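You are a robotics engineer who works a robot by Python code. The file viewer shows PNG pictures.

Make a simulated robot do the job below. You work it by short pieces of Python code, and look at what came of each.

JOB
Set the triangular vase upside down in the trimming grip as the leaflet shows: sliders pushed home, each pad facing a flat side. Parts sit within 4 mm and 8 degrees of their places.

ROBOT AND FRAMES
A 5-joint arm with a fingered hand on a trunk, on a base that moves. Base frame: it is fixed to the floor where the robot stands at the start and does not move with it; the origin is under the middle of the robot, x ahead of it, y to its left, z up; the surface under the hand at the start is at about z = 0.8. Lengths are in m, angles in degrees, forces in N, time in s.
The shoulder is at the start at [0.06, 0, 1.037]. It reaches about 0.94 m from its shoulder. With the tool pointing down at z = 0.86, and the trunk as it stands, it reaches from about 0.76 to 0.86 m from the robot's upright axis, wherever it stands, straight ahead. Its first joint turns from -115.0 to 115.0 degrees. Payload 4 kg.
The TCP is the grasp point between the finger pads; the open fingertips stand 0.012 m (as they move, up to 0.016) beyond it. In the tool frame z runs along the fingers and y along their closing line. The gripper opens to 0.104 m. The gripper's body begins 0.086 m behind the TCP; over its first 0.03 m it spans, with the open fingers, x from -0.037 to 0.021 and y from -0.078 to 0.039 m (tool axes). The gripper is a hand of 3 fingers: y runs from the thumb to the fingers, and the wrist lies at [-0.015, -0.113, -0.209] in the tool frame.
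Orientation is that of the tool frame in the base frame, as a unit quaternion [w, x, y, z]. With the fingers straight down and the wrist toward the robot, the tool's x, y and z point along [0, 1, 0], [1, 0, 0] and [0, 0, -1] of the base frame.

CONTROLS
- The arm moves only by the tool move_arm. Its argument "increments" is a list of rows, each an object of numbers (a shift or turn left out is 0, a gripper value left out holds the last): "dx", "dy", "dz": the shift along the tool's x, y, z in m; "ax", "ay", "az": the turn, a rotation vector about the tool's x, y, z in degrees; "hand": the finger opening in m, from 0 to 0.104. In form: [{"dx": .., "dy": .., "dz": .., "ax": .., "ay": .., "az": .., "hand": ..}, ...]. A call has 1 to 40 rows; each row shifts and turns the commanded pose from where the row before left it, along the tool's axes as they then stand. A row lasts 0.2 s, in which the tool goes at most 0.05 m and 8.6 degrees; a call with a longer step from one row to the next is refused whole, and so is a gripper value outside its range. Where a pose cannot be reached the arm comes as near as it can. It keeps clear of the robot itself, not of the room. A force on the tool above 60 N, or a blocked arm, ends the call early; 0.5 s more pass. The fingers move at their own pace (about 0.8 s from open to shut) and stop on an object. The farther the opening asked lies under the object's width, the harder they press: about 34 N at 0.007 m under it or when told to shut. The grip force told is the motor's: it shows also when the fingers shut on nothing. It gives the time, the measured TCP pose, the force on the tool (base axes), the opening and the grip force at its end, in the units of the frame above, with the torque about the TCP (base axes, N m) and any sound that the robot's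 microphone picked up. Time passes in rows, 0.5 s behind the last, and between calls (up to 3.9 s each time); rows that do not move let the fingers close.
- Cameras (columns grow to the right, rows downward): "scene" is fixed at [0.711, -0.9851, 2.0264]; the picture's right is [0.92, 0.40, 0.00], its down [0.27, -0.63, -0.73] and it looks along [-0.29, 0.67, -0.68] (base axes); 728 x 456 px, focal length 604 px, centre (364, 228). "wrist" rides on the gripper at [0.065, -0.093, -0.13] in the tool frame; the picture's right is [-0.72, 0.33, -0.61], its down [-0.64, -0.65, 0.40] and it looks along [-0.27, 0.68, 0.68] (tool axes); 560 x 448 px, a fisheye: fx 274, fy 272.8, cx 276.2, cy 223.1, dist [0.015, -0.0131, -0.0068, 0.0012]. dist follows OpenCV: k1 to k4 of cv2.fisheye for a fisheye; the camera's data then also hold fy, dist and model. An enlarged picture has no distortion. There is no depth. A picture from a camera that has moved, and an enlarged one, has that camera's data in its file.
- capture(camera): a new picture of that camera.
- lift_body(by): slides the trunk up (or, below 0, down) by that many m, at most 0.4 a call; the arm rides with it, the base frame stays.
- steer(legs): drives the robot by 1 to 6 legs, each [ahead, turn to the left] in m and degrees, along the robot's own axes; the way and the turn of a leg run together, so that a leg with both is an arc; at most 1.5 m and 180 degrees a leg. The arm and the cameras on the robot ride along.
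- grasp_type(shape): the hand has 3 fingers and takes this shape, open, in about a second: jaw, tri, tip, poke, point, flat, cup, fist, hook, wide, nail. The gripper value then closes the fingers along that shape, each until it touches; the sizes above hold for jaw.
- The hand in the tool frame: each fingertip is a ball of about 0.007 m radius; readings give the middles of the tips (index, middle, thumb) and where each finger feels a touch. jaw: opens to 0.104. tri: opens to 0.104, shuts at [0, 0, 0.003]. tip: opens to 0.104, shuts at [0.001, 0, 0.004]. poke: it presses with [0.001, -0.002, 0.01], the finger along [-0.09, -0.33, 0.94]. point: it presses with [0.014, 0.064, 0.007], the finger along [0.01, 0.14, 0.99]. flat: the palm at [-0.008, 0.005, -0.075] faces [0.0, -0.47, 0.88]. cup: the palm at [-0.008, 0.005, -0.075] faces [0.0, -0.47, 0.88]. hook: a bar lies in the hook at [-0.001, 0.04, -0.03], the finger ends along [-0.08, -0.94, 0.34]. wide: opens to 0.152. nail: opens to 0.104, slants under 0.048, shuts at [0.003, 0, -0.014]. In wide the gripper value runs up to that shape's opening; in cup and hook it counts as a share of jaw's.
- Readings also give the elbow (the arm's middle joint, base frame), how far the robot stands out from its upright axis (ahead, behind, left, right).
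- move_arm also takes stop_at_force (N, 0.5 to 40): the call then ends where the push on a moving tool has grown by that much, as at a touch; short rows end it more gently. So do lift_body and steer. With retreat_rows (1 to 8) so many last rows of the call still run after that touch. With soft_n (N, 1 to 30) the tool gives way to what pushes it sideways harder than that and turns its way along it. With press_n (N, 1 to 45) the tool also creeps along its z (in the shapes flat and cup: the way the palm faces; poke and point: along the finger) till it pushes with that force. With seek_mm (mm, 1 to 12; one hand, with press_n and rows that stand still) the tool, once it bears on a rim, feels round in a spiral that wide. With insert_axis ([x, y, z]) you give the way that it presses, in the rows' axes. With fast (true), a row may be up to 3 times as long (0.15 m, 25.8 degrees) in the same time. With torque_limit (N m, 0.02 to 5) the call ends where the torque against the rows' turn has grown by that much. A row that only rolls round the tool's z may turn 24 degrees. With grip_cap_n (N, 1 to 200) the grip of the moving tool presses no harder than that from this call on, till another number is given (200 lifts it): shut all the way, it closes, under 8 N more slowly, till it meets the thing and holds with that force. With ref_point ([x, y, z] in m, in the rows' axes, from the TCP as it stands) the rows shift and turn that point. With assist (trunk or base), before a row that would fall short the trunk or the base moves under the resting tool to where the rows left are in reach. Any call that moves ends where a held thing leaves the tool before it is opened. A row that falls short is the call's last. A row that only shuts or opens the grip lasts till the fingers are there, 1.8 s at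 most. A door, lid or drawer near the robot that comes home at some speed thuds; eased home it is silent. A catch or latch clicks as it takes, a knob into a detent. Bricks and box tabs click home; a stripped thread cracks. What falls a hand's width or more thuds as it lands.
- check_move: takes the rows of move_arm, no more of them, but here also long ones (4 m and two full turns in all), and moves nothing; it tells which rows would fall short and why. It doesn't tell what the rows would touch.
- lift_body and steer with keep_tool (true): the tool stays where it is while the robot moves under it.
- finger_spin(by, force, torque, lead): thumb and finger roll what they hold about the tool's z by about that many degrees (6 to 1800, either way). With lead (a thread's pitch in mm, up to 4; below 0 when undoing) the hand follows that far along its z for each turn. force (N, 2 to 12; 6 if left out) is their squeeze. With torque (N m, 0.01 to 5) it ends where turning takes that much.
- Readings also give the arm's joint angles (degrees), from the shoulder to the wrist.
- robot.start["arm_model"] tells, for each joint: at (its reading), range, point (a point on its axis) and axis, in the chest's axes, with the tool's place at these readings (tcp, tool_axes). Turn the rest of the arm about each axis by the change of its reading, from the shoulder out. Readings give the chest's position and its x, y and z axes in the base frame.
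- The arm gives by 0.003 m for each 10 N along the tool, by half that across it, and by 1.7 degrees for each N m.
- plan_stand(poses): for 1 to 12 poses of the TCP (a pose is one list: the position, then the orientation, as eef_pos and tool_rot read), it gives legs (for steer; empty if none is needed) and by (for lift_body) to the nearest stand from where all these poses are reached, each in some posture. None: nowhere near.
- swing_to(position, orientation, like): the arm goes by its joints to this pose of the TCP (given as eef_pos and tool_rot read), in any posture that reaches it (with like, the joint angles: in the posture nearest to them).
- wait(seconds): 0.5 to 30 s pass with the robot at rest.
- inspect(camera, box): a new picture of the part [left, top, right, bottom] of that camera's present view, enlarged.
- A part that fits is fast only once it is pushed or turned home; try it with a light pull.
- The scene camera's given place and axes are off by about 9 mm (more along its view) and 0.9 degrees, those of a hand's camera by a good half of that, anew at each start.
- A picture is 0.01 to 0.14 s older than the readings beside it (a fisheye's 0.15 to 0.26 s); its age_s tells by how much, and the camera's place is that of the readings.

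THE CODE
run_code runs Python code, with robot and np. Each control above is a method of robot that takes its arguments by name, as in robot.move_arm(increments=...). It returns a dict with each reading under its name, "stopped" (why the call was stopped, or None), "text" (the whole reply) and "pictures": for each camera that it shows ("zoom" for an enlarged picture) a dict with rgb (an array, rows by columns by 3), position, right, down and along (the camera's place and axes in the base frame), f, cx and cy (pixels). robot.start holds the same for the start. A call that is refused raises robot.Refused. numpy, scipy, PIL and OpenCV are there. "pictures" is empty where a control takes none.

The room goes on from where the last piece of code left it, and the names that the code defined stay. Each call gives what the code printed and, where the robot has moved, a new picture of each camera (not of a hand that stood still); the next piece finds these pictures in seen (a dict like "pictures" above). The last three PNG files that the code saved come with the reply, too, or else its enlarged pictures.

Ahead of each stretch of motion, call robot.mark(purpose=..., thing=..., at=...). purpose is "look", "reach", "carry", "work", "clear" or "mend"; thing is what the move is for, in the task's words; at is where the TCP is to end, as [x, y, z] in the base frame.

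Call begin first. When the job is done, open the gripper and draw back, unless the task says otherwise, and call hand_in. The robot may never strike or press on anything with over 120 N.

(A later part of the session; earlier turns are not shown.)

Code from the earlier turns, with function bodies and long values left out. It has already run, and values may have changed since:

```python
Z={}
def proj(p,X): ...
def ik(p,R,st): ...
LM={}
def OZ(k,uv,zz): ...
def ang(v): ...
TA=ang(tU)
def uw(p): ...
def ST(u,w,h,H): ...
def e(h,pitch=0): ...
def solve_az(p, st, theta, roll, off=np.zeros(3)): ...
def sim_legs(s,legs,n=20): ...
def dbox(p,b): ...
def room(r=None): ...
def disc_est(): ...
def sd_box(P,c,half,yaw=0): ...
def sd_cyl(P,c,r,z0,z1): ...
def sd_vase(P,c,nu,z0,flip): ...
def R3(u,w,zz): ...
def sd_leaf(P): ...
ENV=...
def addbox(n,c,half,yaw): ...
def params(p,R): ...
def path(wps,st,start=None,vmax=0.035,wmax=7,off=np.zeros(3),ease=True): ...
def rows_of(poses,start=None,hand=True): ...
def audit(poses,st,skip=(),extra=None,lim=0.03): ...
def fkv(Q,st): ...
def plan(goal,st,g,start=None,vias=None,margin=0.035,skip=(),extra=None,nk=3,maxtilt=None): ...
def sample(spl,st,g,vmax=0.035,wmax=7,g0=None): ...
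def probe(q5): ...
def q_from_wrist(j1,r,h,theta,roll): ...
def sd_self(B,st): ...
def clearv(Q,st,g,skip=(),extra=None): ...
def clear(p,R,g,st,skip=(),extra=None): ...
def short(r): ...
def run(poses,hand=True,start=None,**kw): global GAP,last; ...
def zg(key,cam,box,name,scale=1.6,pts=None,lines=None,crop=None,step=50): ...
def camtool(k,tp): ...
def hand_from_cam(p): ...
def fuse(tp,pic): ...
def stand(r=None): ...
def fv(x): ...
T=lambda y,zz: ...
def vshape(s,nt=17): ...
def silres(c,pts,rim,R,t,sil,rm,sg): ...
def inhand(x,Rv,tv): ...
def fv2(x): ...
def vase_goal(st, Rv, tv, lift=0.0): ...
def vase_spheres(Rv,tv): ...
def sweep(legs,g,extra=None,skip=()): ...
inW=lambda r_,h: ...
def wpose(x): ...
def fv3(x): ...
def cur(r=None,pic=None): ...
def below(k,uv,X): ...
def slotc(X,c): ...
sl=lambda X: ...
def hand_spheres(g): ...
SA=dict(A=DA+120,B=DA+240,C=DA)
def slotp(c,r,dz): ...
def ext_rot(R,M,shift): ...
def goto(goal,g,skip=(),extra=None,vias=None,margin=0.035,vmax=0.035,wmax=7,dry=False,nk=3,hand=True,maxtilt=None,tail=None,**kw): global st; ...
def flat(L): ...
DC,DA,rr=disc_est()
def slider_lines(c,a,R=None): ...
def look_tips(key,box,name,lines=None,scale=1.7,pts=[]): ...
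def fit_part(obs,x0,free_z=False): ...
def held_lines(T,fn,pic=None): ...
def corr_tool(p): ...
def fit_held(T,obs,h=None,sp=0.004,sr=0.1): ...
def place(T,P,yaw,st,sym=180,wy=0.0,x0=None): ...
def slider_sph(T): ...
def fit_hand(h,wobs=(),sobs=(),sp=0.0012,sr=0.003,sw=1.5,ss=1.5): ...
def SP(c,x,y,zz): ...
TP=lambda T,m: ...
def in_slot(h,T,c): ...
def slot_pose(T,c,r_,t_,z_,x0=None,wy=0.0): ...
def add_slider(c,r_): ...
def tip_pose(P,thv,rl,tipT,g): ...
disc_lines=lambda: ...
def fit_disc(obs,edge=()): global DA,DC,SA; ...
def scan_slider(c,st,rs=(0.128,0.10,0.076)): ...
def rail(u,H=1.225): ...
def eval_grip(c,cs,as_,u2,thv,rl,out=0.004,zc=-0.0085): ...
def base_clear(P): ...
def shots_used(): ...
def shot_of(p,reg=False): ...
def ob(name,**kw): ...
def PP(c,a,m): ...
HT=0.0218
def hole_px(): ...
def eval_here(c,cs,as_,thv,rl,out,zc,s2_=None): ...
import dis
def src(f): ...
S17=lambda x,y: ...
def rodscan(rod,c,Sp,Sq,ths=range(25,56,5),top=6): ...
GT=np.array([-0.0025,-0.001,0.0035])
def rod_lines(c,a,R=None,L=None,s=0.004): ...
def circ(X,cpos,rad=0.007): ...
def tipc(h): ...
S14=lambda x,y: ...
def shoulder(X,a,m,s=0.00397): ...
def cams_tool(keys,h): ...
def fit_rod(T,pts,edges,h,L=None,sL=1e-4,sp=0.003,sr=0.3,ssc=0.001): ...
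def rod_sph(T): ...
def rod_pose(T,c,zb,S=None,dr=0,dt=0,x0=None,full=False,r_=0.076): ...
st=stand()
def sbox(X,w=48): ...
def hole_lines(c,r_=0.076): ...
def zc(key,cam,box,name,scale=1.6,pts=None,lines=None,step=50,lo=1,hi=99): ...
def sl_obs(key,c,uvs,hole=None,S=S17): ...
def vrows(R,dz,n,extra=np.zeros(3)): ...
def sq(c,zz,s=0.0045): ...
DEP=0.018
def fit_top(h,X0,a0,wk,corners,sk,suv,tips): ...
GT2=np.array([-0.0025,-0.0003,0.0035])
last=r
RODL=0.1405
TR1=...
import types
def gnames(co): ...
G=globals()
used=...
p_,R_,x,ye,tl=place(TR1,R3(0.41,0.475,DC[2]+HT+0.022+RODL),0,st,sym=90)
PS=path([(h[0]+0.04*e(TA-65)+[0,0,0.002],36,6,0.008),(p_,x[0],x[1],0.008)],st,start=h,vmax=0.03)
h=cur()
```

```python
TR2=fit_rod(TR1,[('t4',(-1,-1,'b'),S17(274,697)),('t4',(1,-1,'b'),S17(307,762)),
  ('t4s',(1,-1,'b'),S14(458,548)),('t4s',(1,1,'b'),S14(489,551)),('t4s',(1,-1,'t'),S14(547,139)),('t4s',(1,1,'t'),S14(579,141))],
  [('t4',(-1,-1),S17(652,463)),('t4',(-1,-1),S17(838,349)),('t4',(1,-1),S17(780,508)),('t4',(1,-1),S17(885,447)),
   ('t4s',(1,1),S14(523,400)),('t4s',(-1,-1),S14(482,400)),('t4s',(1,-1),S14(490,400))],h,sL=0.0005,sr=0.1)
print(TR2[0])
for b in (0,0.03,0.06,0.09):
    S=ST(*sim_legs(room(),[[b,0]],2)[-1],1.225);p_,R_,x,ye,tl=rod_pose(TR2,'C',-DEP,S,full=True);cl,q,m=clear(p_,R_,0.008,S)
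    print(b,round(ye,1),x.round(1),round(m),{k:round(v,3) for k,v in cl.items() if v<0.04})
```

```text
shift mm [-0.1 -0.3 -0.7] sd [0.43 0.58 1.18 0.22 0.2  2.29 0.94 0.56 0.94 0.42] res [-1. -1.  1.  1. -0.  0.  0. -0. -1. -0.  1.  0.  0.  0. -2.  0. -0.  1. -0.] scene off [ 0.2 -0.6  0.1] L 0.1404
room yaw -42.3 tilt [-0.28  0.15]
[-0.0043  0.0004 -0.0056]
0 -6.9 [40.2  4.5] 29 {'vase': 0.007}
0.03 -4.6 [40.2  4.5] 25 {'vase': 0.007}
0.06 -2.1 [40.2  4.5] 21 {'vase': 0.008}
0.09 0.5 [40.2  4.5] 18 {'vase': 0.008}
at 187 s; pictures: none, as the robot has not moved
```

```python
r=robot.steer(legs=[[0.07,0]]);last=r;short(r);st=stand();print(room());h=cur()
p_,R_,x,ye,tl=rod_pose(TR2,'C',0.007,full=True,dt=0.001);print(x,ye)
zt=DC[2]+HT+0.022+RODL
wp=lambda u,w,z:(place(TR2,R3(u,w,z),0,st,sym=90)[0],x[0],x[1],0.008)
PS=path([wp(0.57,0.485,zt),wp(0.66,0.455,zt),wp(0.672,0.405,zt-0.004),(p_,x[0],x[1],0.008)],st,start=h,vmax=0.025)
audit(PS,st,extra=rod_sph(TR2),lim=0.045)
for q_,R2,_ in PS: print(uw(q_),q_[2].round(3),{k:round(v,3) for k,v in clear(q_,R2,0.008,st,extra=rod_sph(TR2))[0].items() if v<0.035})
```

```text
{'stopped': None, 'clock': 188.2, 'eef_pos': [0.6537, 0.1761, 1.0101], 'wrist_force': [-1.5, -0.5, -1.2], 'torque': [0.02, -0.01, 0.04], 'finger_gap': 0.0012, 'finger_force': 8.7, 'fingertips': [[0.0054, 0.0021, 0.0028], [-0.0108, 0.0066, 0.003], [-0.0004, -0.0084, 0.0024]], 'joint angles': [-72.3, 28.5, 0.0, 122.9, 0.0, -11.9, 4.1], 'chest position': [0.2627, -0.2021, 1.2252]} ['touch: [[0.0004, -0.0008, 0.0033], [-0.008, 0.0022, 0.0032], [-0.0026, -0.0048, 0.0018]]']
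(np.float64(0.33), np.float64(-0.038), np.float64(6.631210747271481))
[40.2499  4.5149] -1.0452925369909565
13 rows; joint margin 19.2 (12, array([-49.,  29., 128., -17.,   5.])) near: {'disc': (0.0284, 12), 'vase': (0.0166, 12), 'slC': (0.0067, 12)}
[0.482 0.488] 1.01 {}
[0.5   0.489] 1.01 {}
[0.523 0.49 ] 1.01 {}
[0.547 0.489] 1.01 {}
[0.571 0.486] 1.01 {}
[0.595 0.483] 1.01 {}
[0.618 0.479] 1.01 {}
[0.641 0.471] 1.01 {}
[0.658 0.455] 1.01 {}
[0.666 0.432] 1.009 {'slC': 0.029}
[0.669 0.409] 1.006 {'slC': 0.018}
[0.659 0.396] 0.999 {'disc': 0.032, 'vase': 0.025, 'slC': 0.011}
[0.653 0.391] 0.995 {'disc': 0.028, 'vase': 0.017, 'slC': 0.007}
at 188 s; pictures: scene, wrist
```

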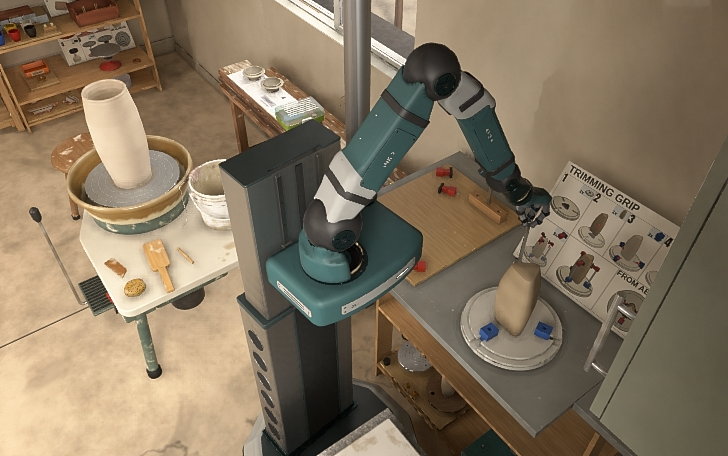

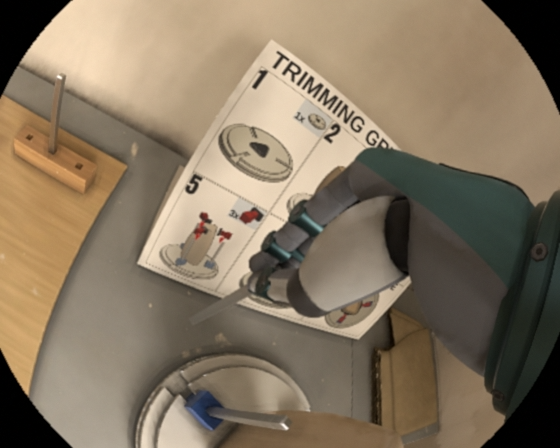

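```python
r=run(PS,hand=False,start=h);h=cur()
c=zc('t5','wrist',[165,265,259,359],'a.png',1.7,lines=hole_lines('C'))
c=zc('t5s','scene',sbox(SP('C',0.076,0,HT+0.008),24),'b.png',1.4)
c=zc('t5t','scene',sbox(SP('C',0.066,0,HT+0.10),72),'c.png',1.4,lines=rod_lines(h[0]+h[1]@TR2[0],0,h[1]@TR2[1])+hole_lines('C'))
```

```text
{'stopped': None, 'clock': 191.2, 'eef_pos': [0.7613, -0.0003, 0.9948], 'wrist_force': [-0.5, 0.3, -0.4], 'torque': [-0.02, 0.0, -0.02], 'finger_gap': 0.0012, 'finger_force': 8.5, 'fingertips': [[0.0054, 0.0021, 0.0028], [-0.0108, 0.0066, 0.003], [-0.0004, -0.0084, 0.0024]], 'joint angles': [-49.2, 28.5, 0.0, 127.9, 0.0, -16.8, 4.7], 'chest position': [0.2631, -0.2023, 1.2252]} ['touch: [[0.0004, -0.001, 0.0032], [-0.0078, 0.0023, 0.0032], [-0.002, -0.0045, 0.0023]]', "joints allow a turn about the tool's z of: [0.0, 0.0]"]
pos err mm [ 1.4 -1.3 -0.4] rot err [ 0.13 -0.06 -0.25]
at 191 s; pictures: scene, wrist, a.png, b.png, c.png
```

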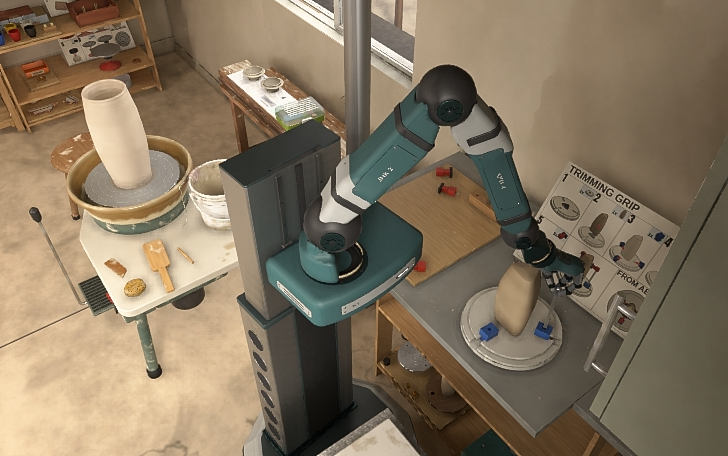

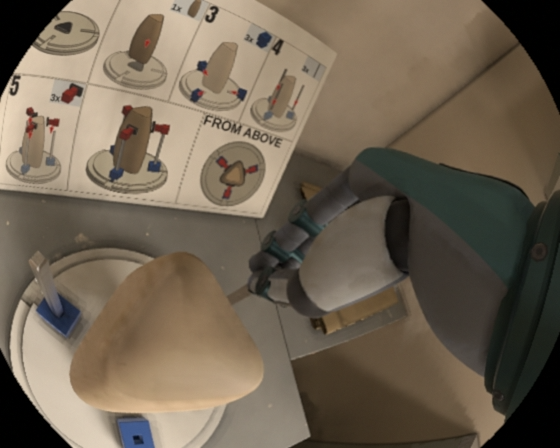

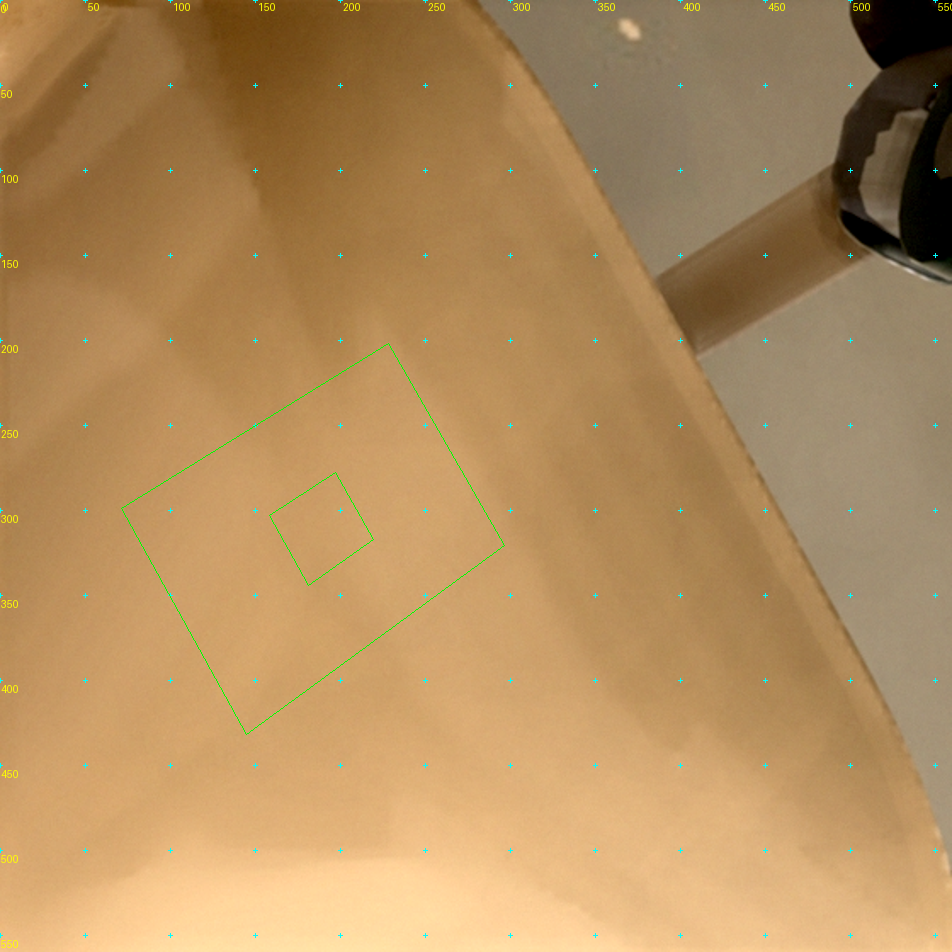

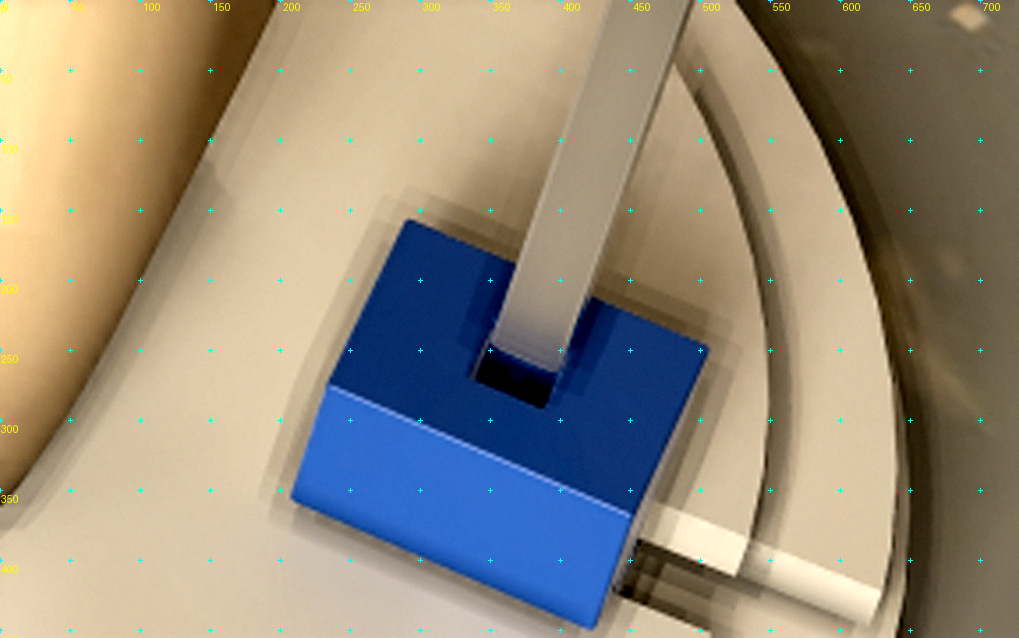

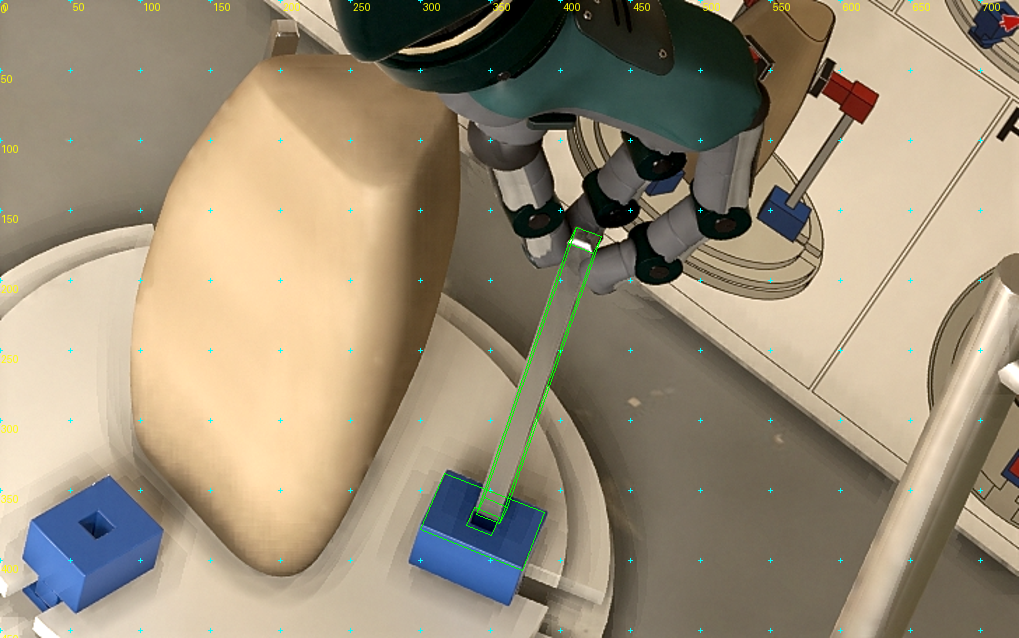

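```python
c=zc('t6','wrist',[25,245,125,345],'a.png',1.7,lines=hole_lines('A'))
c=zc('t7','wrist',[110,398,160,448],'b.png',1.7,lines=hole_lines('B'))
c=zc('t6s','scene',sbox(h[0],24),'c.png',1.4,lines=tipc(h))
```

```text
at 191 s; pictures: a.png, b.png, c.png
```

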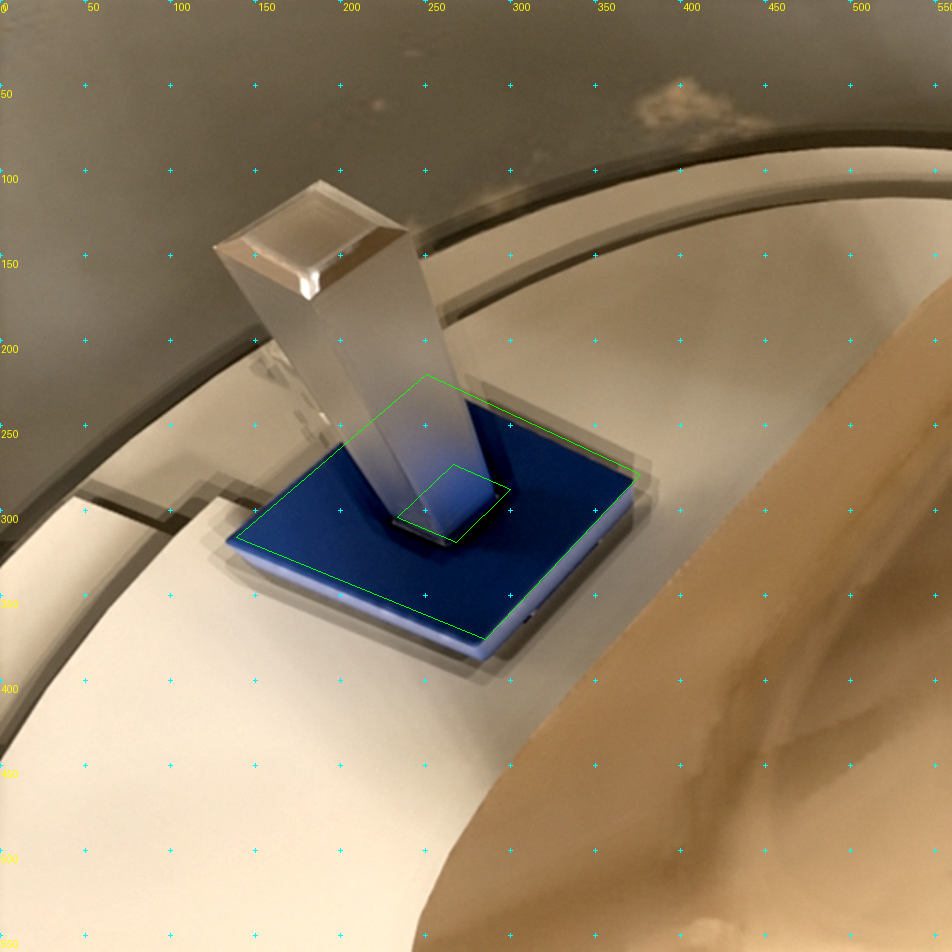

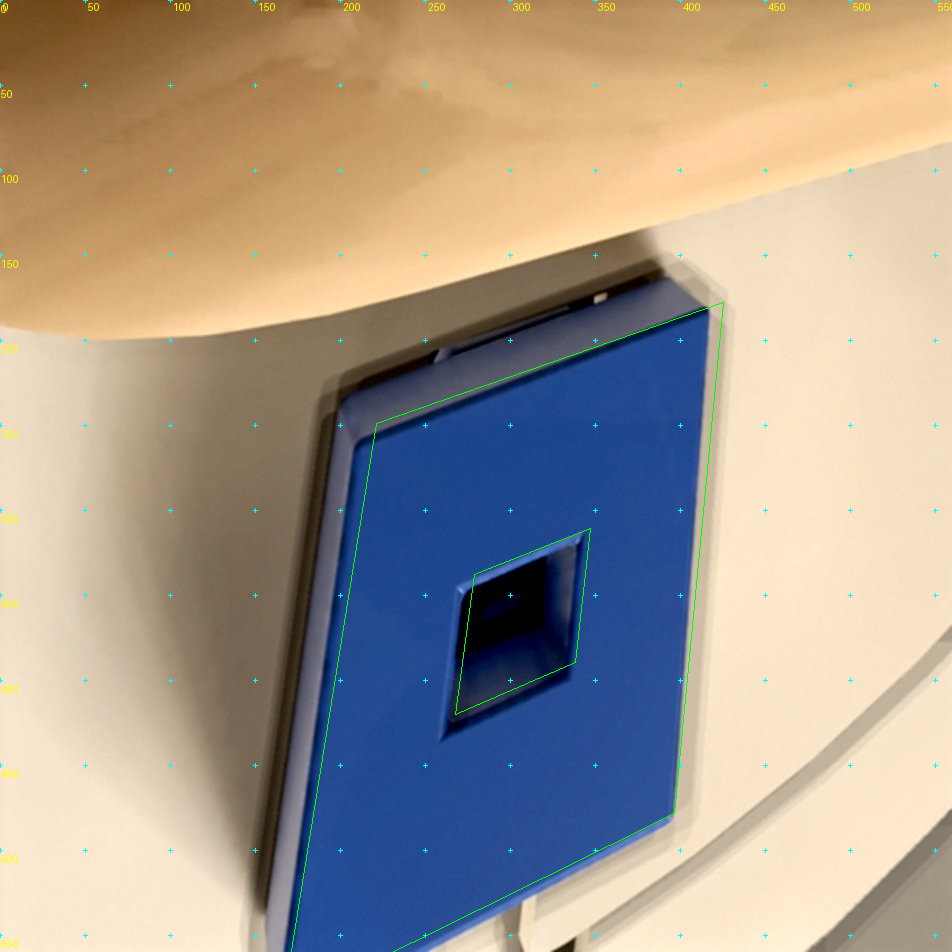

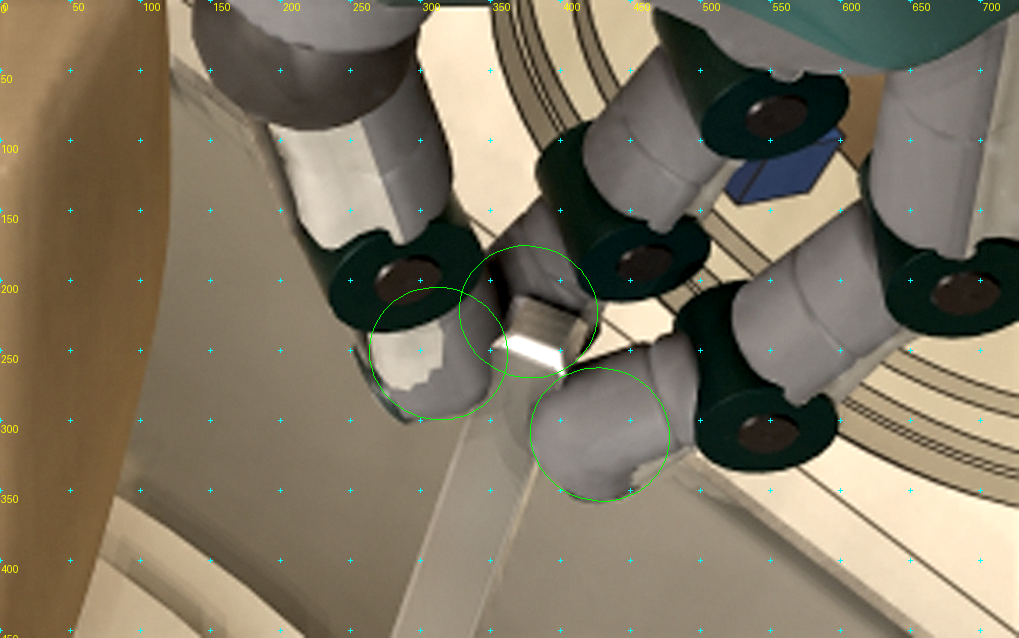

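```python
h=fit_hand(cur(),sl_obs('t6','A',[(225,543),None,(633,482),(478,645)])+sl_obs('t7','B',[(674,822),None,(355,444),(709,307)],(514,635)),[('t6s',last['fingertips'][1],S14(597,435))],sw=4,ss=4)
CTt=corr_tool(Z['t7'])
for zz in (0,-0.015,-0.018,-0.021): print(zz,(proj(CTt,((SP('B',0.076+.0045,.0045,HT+zz)-h[0])@h[1])[None])*1.7).round())
TR3=fit_rod(TR2,[('t5s',(1,-1,'b'),S14(491,342)),('t5s',(1,1,'b'),S14(562,372)),('t6s',(1,-1,'t'),S14(492,346)),('t6s',(1,1,'t'),S14(565,377))],
  [('t5',(-1,-1),S17(655,278)),('t5',(-1,-1),S17(835,165)),('t5',(1,-1),S17(698,358)),('t5',(1,-1),S17(868,260))],h,sL=0.0005,sr=0.015,sp=0.001)
print(TR3[0],'foot',slotc(h[0]+h[1]@TP(TR3,(0,0,-RODL)),'C'),'prev fit',slotc(h[0]+h[1]@TP(TR2,(0,0,-RODL)),'C'))
hc_=OZ('t5s',S14(520,355),DC[2]+HT) if False else None
cs=[OZ('t5s',S14(*uv),DC[2]+HT) for uv in [(408,218),(710,347),(632,516),(328,384)]];print('slider C centre',slotc(np.mean(cs,0),'C'),'yaw',ang(cs[2]-cs[3])-SA['C'],ang(cs[1]-cs[0])-SA['C'])
```

```text
hand corr mm [ 0.1  0.8 -0.6] deg [ 0.07 -0.03 -0.07] res [-1.  0. -1. -2. -2.  0. -6.  3.  5. -4.  2.  4. -0. -2. -0. -2.  1. -1.]
0 [[565. 676.]]
-0.015 [[543. 631.]]
-0.018 [[539. 623.]]
-0.021 [[535. 615.]]
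shift mm [-0.1  0.1 -0.2] sd [0.39 0.62 0.87 0.13 0.19 0.82 0.82 0.7  0.89 0.46] res [ 1.  0. -1. -0. -0.  1.  0. -1. -1. -1.  0.  2.] scene off [ 0.4 -0.2 -0.2] L 0.1405
room yaw -65.9 tilt [0.05 0.2 ]
[-0.0044  0.0005 -0.0058] foot [77.5  0.  28. ] prev fit [77.7  1.1 27.8]
slider C centre [76.4  1.1 21.8] yaw -2.153377022863415 -2.0815940649107256
at 191 s; pictures: none, as the robot has not moved
```

```python
h0=cur();robot.mark(purpose='work',thing='square rod',at=[float(x) for x in h0[0]-[0,0,0.024]])
lat=-0.0012*e(SA['C'])+0.001*e(SA['C']+90)
r=robot.move_arm(increments=vrows(h0[1],-0.003,2,lat)+vrows(h0[1],-0.030,10),stop_at_force=4);last=r;short(r)
h=cur();print('went',((h[0]-h0[0])*1000).round(1))
c=zc('t8s','scene',sbox(SP('C',0.066,0,HT+0.08),72),'c.png',1.4,lines=rod_lines(SP('C',0.0764,0.001,HT-DEP+RODL),SA['C'])[:1]+hole_lines('C'))
```

```text
{'stopped': "stopped in row 5: the force on the tool changed by as much as was asked; the commanded pose now lies on the row's line, as far along as the tool got", 'clock': 192.8, 'eef_pos': [0.7588, 0.0009, 0.989], 'wrist_force': [0.3, 1.2, 1.0], 'torque': [-0.02, 0.01, 0.02], 'finger_gap': 0.0012, 'finger_force': 8.4, 'fingertips': [[0.0054, 0.0021, 0.0028], [-0.0108, 0.0066, 0.003], [-0.0004, -0.0084, 0.0024]], 'joint angles': [-49.4, 29.2, 0.0, 128.0, 0.0, -17.6, 4.8], 'chest position': [0.2629, -0.2023, 1.2252]} ['touch: [[0.0003, -0.001, 0.0035], [-0.0079, 0.0025, 0.003], [-0.0015, -0.0041, 0.002]]', "joints allow a turn about the tool's z of: [0.0, 0.0]", "stopped in row 5: the force on the tool changed by as much as was asked; the commanded pose now lies on the row's line, as far along as the tool got"]
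went [-2.2  0.6 -4.5]
at 193 s; pictures: scene, wrist, c.png
```

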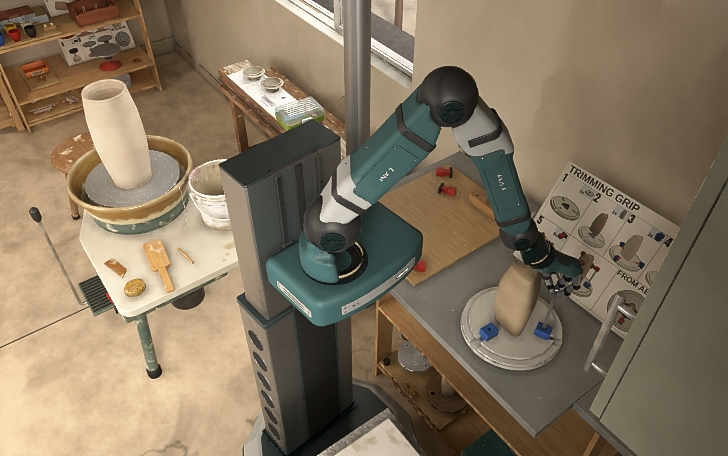

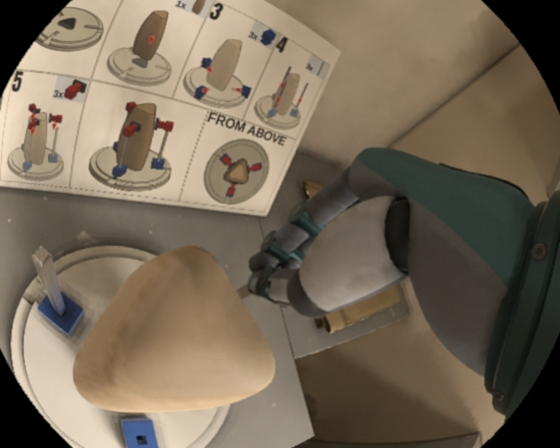

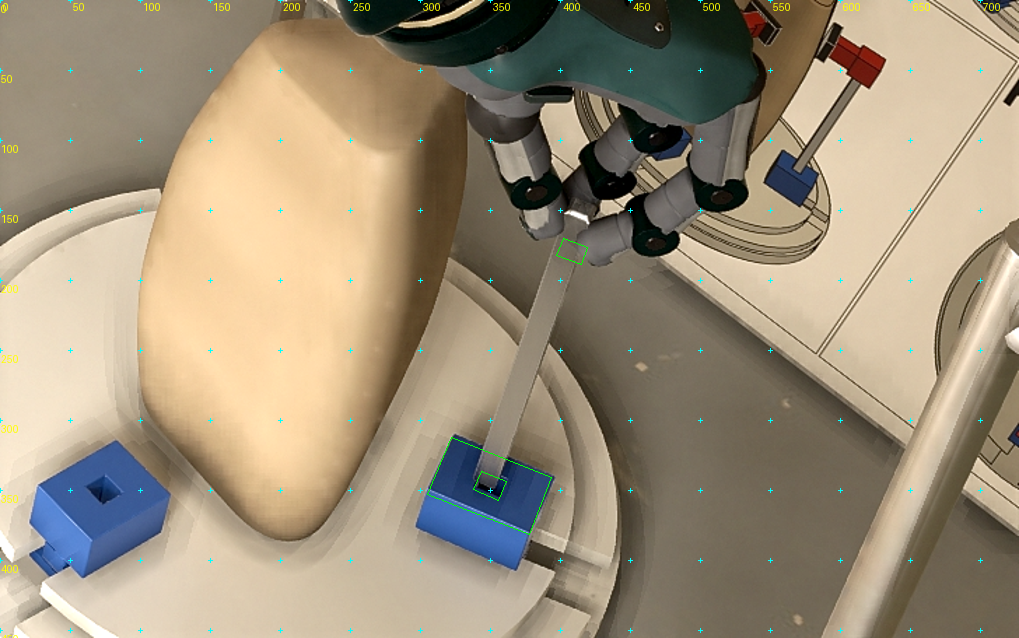

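```python
c=zc('t9s','scene',sbox(SP('C',0.076,0,HT),16),'b.png',1.4)
print((proj(c,np.array([SP('C',0.076,0,HT),SP('C',0.077,0,HT),SP('C',0.076,0.001,HT),SP('C',0.076,0,HT+0.001)]))*1.4).round(1))
```

```text
[[512.6 329.2]
 [521.7 332.8]
 [515.3 322.6]
 [514.5 323.5]]
at 193 s; pictures: b.png
```

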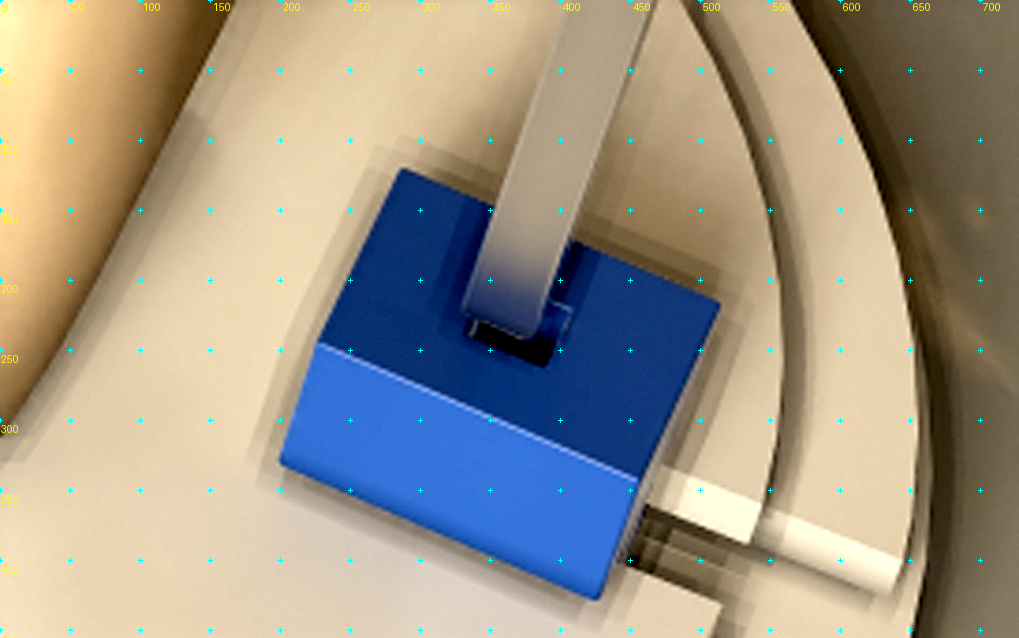

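```python
robot.mark(purpose='mend',thing='square rod',at=[float(x) for x in h0[0]-[0,0,0.024]])
h1=cur();lat=0.0018*e(SA['C'])-0.0010*e(SA['C']+90)
r=robot.move_arm(increments=vrows(h1[1],0.002,1)+vrows(h1[1],0.0,1,lat));last=r;short(r)
c=zc('t9s','scene',sbox(SP('C',0.076,0,HT),16),'b.png',1.4)
```

```text
{'stopped': None, 'clock': 193.7, 'eef_pos': [0.7608, -0.0001, 0.9911], 'wrist_force': [0.6, 0.2, -1.7], 'torque': [0.03, -0.01, 0.0], 'finger_gap': 0.0012, 'finger_force': 8.4, 'fingertips': [[0.0054, 0.0021, 0.0028], [-0.0108, 0.0066, 0.003], [-0.0004, -0.0084, 0.0024]], 'joint angles': [-49.2, 29.0, 0.0, 127.9, 0.0, -17.3, 4.7], 'chest position': [0.263, -0.2022, 1.2252]} ['touch: [[0.0011, -0.0017, 0.0029], [-0.0076, 0.0016, 0.0036], [-0.0019, -0.0041, 0.0013]]', "joints allow a turn about the tool's z of: [0.0, 0.0]"]
at 194 s; pictures: scene, wrist, b.png
```

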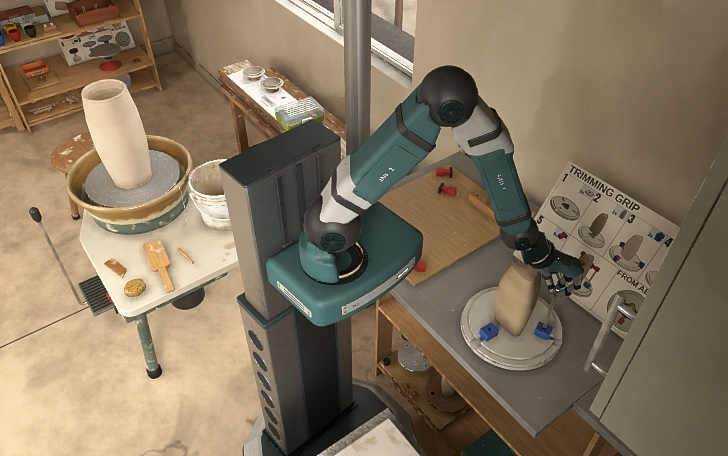

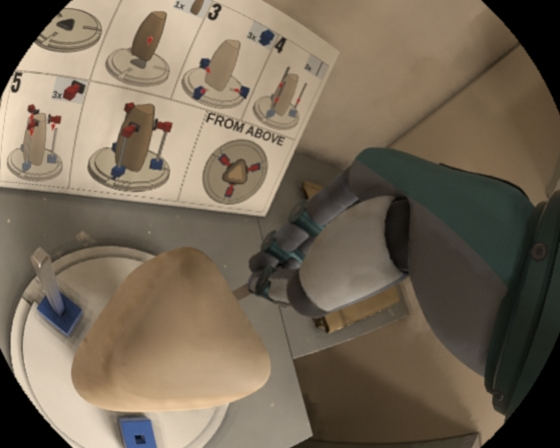

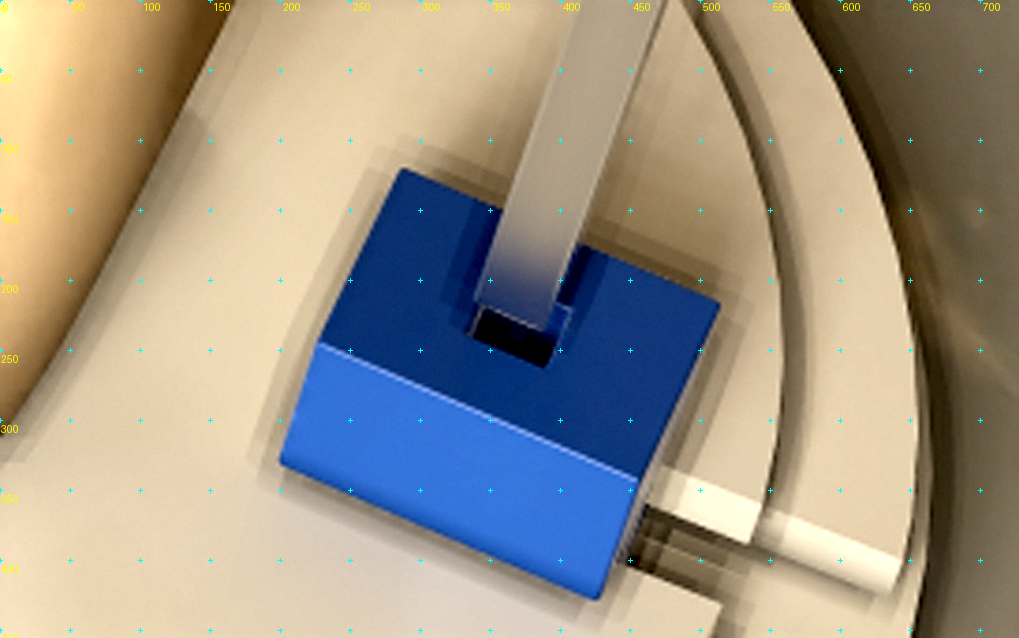

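```python
h1=cur();lat=0.0011*e(SA['C'])-0.0012*e(SA['C']+90)
r=robot.move_arm(increments=vrows(h1[1],0.0,1,lat)+vrows(h1[1],-0.004,3)+vrows(h1[1],-0.024,8),stop_at_force=4);last=r;short(r)
h=cur();print('went',((h[0]-h1[0])*1000).round(1))
c=zc('t9s','scene',sbox(SP('C',0.076,0,HT),16),'b.png',1.4)
c=zc('t8s','scene',sbox(SP('C',0.066,0,HT+0.08),72),'c.png',1.4,lines=rod_lines(SP('C',0.0764,0.001,HT-DEP+RODL),SA['C'])[:1]+hole_lines('C'))
```

```text
{'stopped': "stopped in row 12: the force on the tool changed by as much as was asked; the commanded pose now lies on the row's line, as far along as the tool got", 'clock': 196.5, 'eef_pos': [0.7624, -0.0013, 0.9709], 'wrist_force': [0.8, -0.2, 1.1], 'torque': [0.01, -0.02, -0.02], 'finger_gap': 0.0023, 'finger_force': 8.8, 'fingertips': [[0.0054, 0.0021, 0.0028], [-0.0108, 0.0066, 0.003], [-0.0004, -0.0084, 0.0024]], 'joint angles': [-49.0, 32.4, 0.0, 127.3, 0.0, -20.1, 4.5], 'chest position': [0.2629, -0.2024, 1.2252]} ['touch: [[0.0009, -0.0011, 0.0028], [-0.0081, 0.0018, 0.0032], [-0.0036, -0.0037, 0.0016]]', "joints allow a turn about the tool's z of: [0.0, 0.0]", "stopped in row 12: the force on the tool changed by as much as was asked; the commanded pose now lies on the row's line, as far along as the tool got"]
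went [  1.1  -1.5 -20.7]
at 197 s; pictures: scene, wrist, b.png, c.png
```

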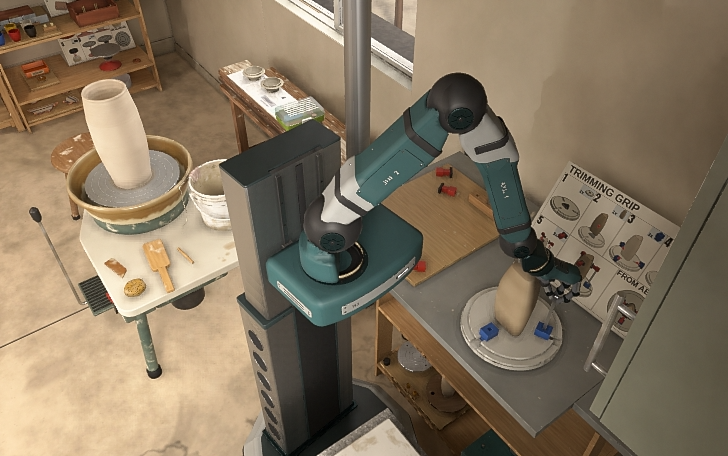

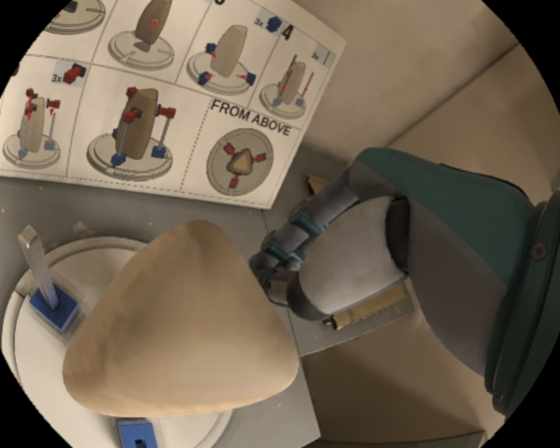

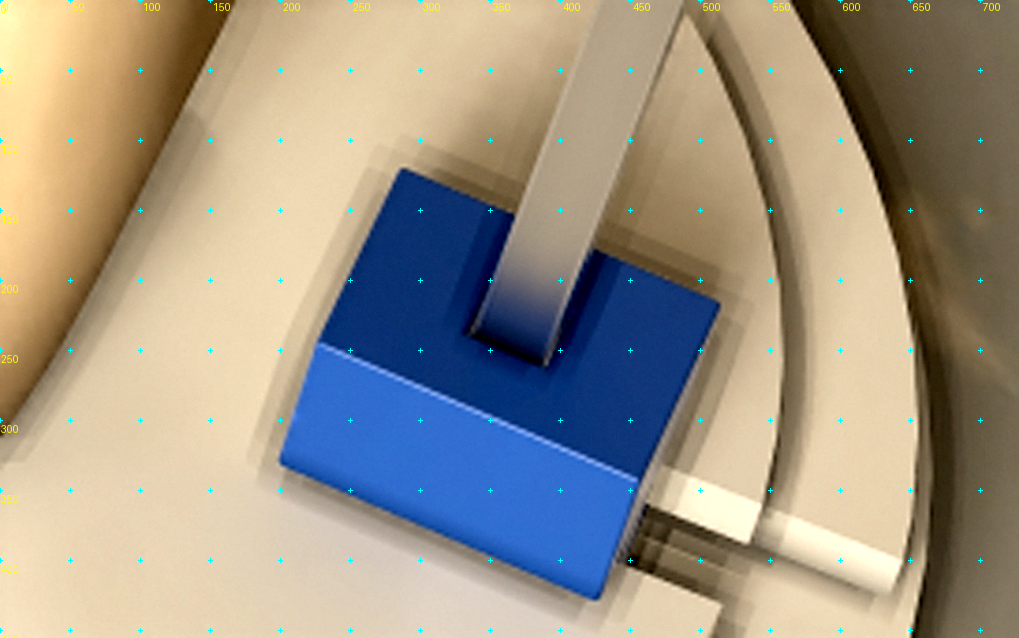

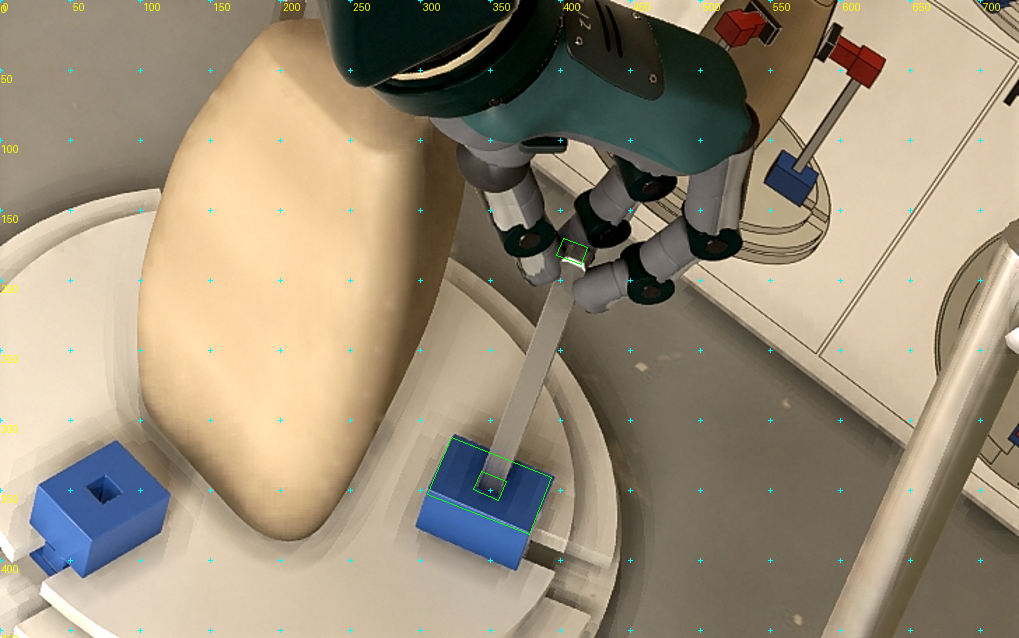

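```python
addbox('rodC',SP('C',0.076,0.001,HT-DEP+RODL/2),[.004,.004,RODL/2],SA['C'])
Pp=LM['rod2']+[0.0004,0.0007,-0.010];Pq=SP('B',0.076,0,HT-DEP+RODL-0.009)
f_=lambda d:{k:round(v,3) for k,v in d.items() if v<0.03}
for r_ in (12,17,22,27):
    R=solve_az(Pp,st,35,r_,GT)[1];cl=ang(R[:,1])-TA
    for sk in (-17,-25,-33):
        best=min(np.arange(-0.06,0.35,0.005),key=lambda u:abs(ang(solve_az(Pq,rail(u),40,r_-2,GT)[1][:,1])-TA+sk+4.5))
        S=rail(best);R2=solve_az(Pq,S,40,r_-2,GT)[1];c2_,q2,m2=clear(Pq-R2@GT,R2,0.01,S)
        print(r_,'cl %.1f xinc %.1f'%(cl,np.degrees(np.arcsin(R[2,0]))),sk,'base u %.3f err %.1f'%(best,ang(R2[:,1])-TA+sk+4.5),round(m2),f_(c2_))
```

```text
12 cl 91.8 xinc 6.8 -17 base u -0.060 err 9.2 61 {'vase': 0.017}
12 cl 91.8 xinc 6.8 -25 base u -0.060 err 1.2 61 {'vase': 0.017}
12 cl 91.8 xinc 6.8 -33 base u 0.100 err 0.1 29 {'vase': 0.013}
17 cl 87.6 xinc 9.7 -17 base u -0.060 err 5.0 61 {'vase': 0.02}
17 cl 87.6 xinc 9.7 -25 base u 0.020 err 0.0 43 {'vase': 0.019}
17 cl 87.6 xinc 9.7 -33 base u 0.170 err 0.0 17 {'vase': 0.015}
22 cl 83.4 xinc 12.4 -17 base u -0.060 err 0.9 61 {'vase': 0.023}
22 cl 83.4 xinc 12.4 -25 base u 0.105 err -0.1 27 {'vase': 0.02}
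22 cl 83.4 xinc 12.4 -33 base u 0.225 err -0.2 9 {'vase': 0.016}
27 cl 79.3 xinc 15.1 -17 base u 0.025 err -0.1 41 {'vase': 0.024}
27 cl 79.3 xinc 15.1 -25 base u 0.175 err -0.1 16 {'vase': 0.021}
27 cl 79.3 xinc 15.1 -33 base u 0.275 err 0.0 2 {'vase': 0.017}
at 197 s; pictures: none, as the robot has not moved
```

```python
thv,rl=35,21
pg,Rg,_=tip_pose(Pp,thv,rl,GT2,0.03)
h=cur();t0,r0=params(*h);GAP=0.016
def mkW(h): return [(h[0]+[0,0,0.03],t0,r0,0.016),(h[0]+[0,0,0.06]+0.02*e(TA+100),t0,r0+1,0.016),(R3(0.55,0.48,1.05),38,10,0.03),(R3(0.32,0.575,1.025),thv,rl-2,0.03),(pg+[0,0,0.04],thv,rl,0.03)]
PS=path(mkW(h),st,start=h,vmax=0.038);audit(PS,st,lim=0.035)
for q_,R2,g_ in PS: print(uw(q_),q_[2].round(3),round(g_,3),f_(clear(q_,R2,g_,st)[0]))
```

```text
17 rows; joint margin 17.7 (16, array([-94.,  47.,  89.,   9.,  21.])) near: {'rod2': (0.0266, 16), 'vase': (0.0142, 0), 'rodC': (0.0032, 0)}
[0.657 0.39 ] 0.984 0.016 {'vase': 0.014, 'rodC': 0.003}
[0.657 0.392] 1.01 0.016 {'vase': 0.024, 'rodC': 0.025}
[0.649 0.415] 1.034 0.016 {}
[0.623 0.437] 1.043 0.021 {}
[0.593 0.456] 1.047 0.026 {}
[0.562 0.473] 1.05 0.03 {}
[0.531 0.49 ] 1.05 0.03 {}
[0.499 0.506] 1.048 0.03 {}
[0.466 0.519] 1.046 0.03 {}
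[0.433 0.532] 1.042 0.03 {}
[0.4   0.544] 1.038 0.03 {}
[0.367 0.556] 1.033 0.03 {}
[0.334 0.569] 1.028 0.03 {}
[0.302 0.583] 1.02 0.03 {}
[0.271 0.596] 1.008 0.03 {}
[0.249 0.606] 0.997 0.03 {}
[0.239 0.61 ] 0.992 0.03 {'rod2': 0.027}
at 197 s; pictures: none, as the robot has not moved
```

```python
robot.mark(purpose='clear',thing='square rod',at=[float(x) for x in h[0]+[0,0,0.06]])
r=robot.move_arm(increments=[dict(hand=0.018)]);last=r;short(r);GAP=0.018
h=cur();PS=path(mkW(h),st,start=h,vmax=0.038);PS=[(a,b,0.018 if i<3 else 0.03) for i,(a,b,_) in enumerate(PS)]
robot.mark(purpose='reach',thing='square rod',at=[float(x) for x in pg])
r=run(PS,hand=True,start=h)
h=cur()
c=zc('u1','wrist',[190,240,284,334],'a.png',1.7)
print((proj(c,LM['rod2'][None])*1.7).round())
c=zg('u1s','scene',sbox(LM['rod2']+[0,0,0.02],32),'b.png',1.4,lines=tipc(h)+rod_lines(LM['rod2'],TA)[:1])
def rod_tops(): return [rod_lines(SP(k,0.076,0,HT-DEP+RODL),SA[k])[0] for k in 'ABC']
c=zg('u1a','scene',sbox(DC+[0,0,0.1],80),'c.png',1.4,lines=rod_tops()+hole_lines('B')+hole_lines('C'))
```

```text
{'stopped': None, 'clock': 198.1, 'eef_pos': [0.7617, -0.0005, 0.9703], 'wrist_force': [0.2, -0.5, 0.0], 'torque': [0.04, 0.0, 0.0], 'finger_gap': 0.0174, 'finger_force': 0.1, 'fingertips': [[0.0064, 0.0157, 0.004], [-0.011, 0.0167, 0.0042], [0.0006, -0.0171, 0.0035]], 'joint angles': [-49.0, 32.4, 0.0, 127.4, 0.0, -20.2, 4.5], 'chest position': [0.263, -0.2023, 1.2252]} ['mean force: [0.13, -0.08, 0.19]', "joints allow a turn about the tool's z of: [0.0, 0.0]"]
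{'stopped': None, 'clock': 202.0, 'eef_pos': [0.5124, 0.3997, 0.9897], 'wrist_force': [0.1, -0.5, -1.0], 'torque': [0.01, -0.01, 0.03], 'finger_gap': 0.0281, 'finger_force': 0.0, 'fingertips': [[0.0063, 0.0226, 0.0032], [-0.0109, 0.022, 0.0036], [-0.0006, -0.0225, 0.0032]], 'joint angles': [-94.5, 46.5, 0.0, 90.1, 0.0, 8.5, 20.8], 'chest position': [0.2631, -0.2022, 1.2252]} ["joints allow a turn about the tool's z of: [0.0, 0.0]"]
pos err mm [-3.1 -2.8 -1.3] rot err [-0.18 -0.03  0.24]
[[664. 424.]]
at 202 s; pictures: scene, wrist, a.png, b.png, c.png
```

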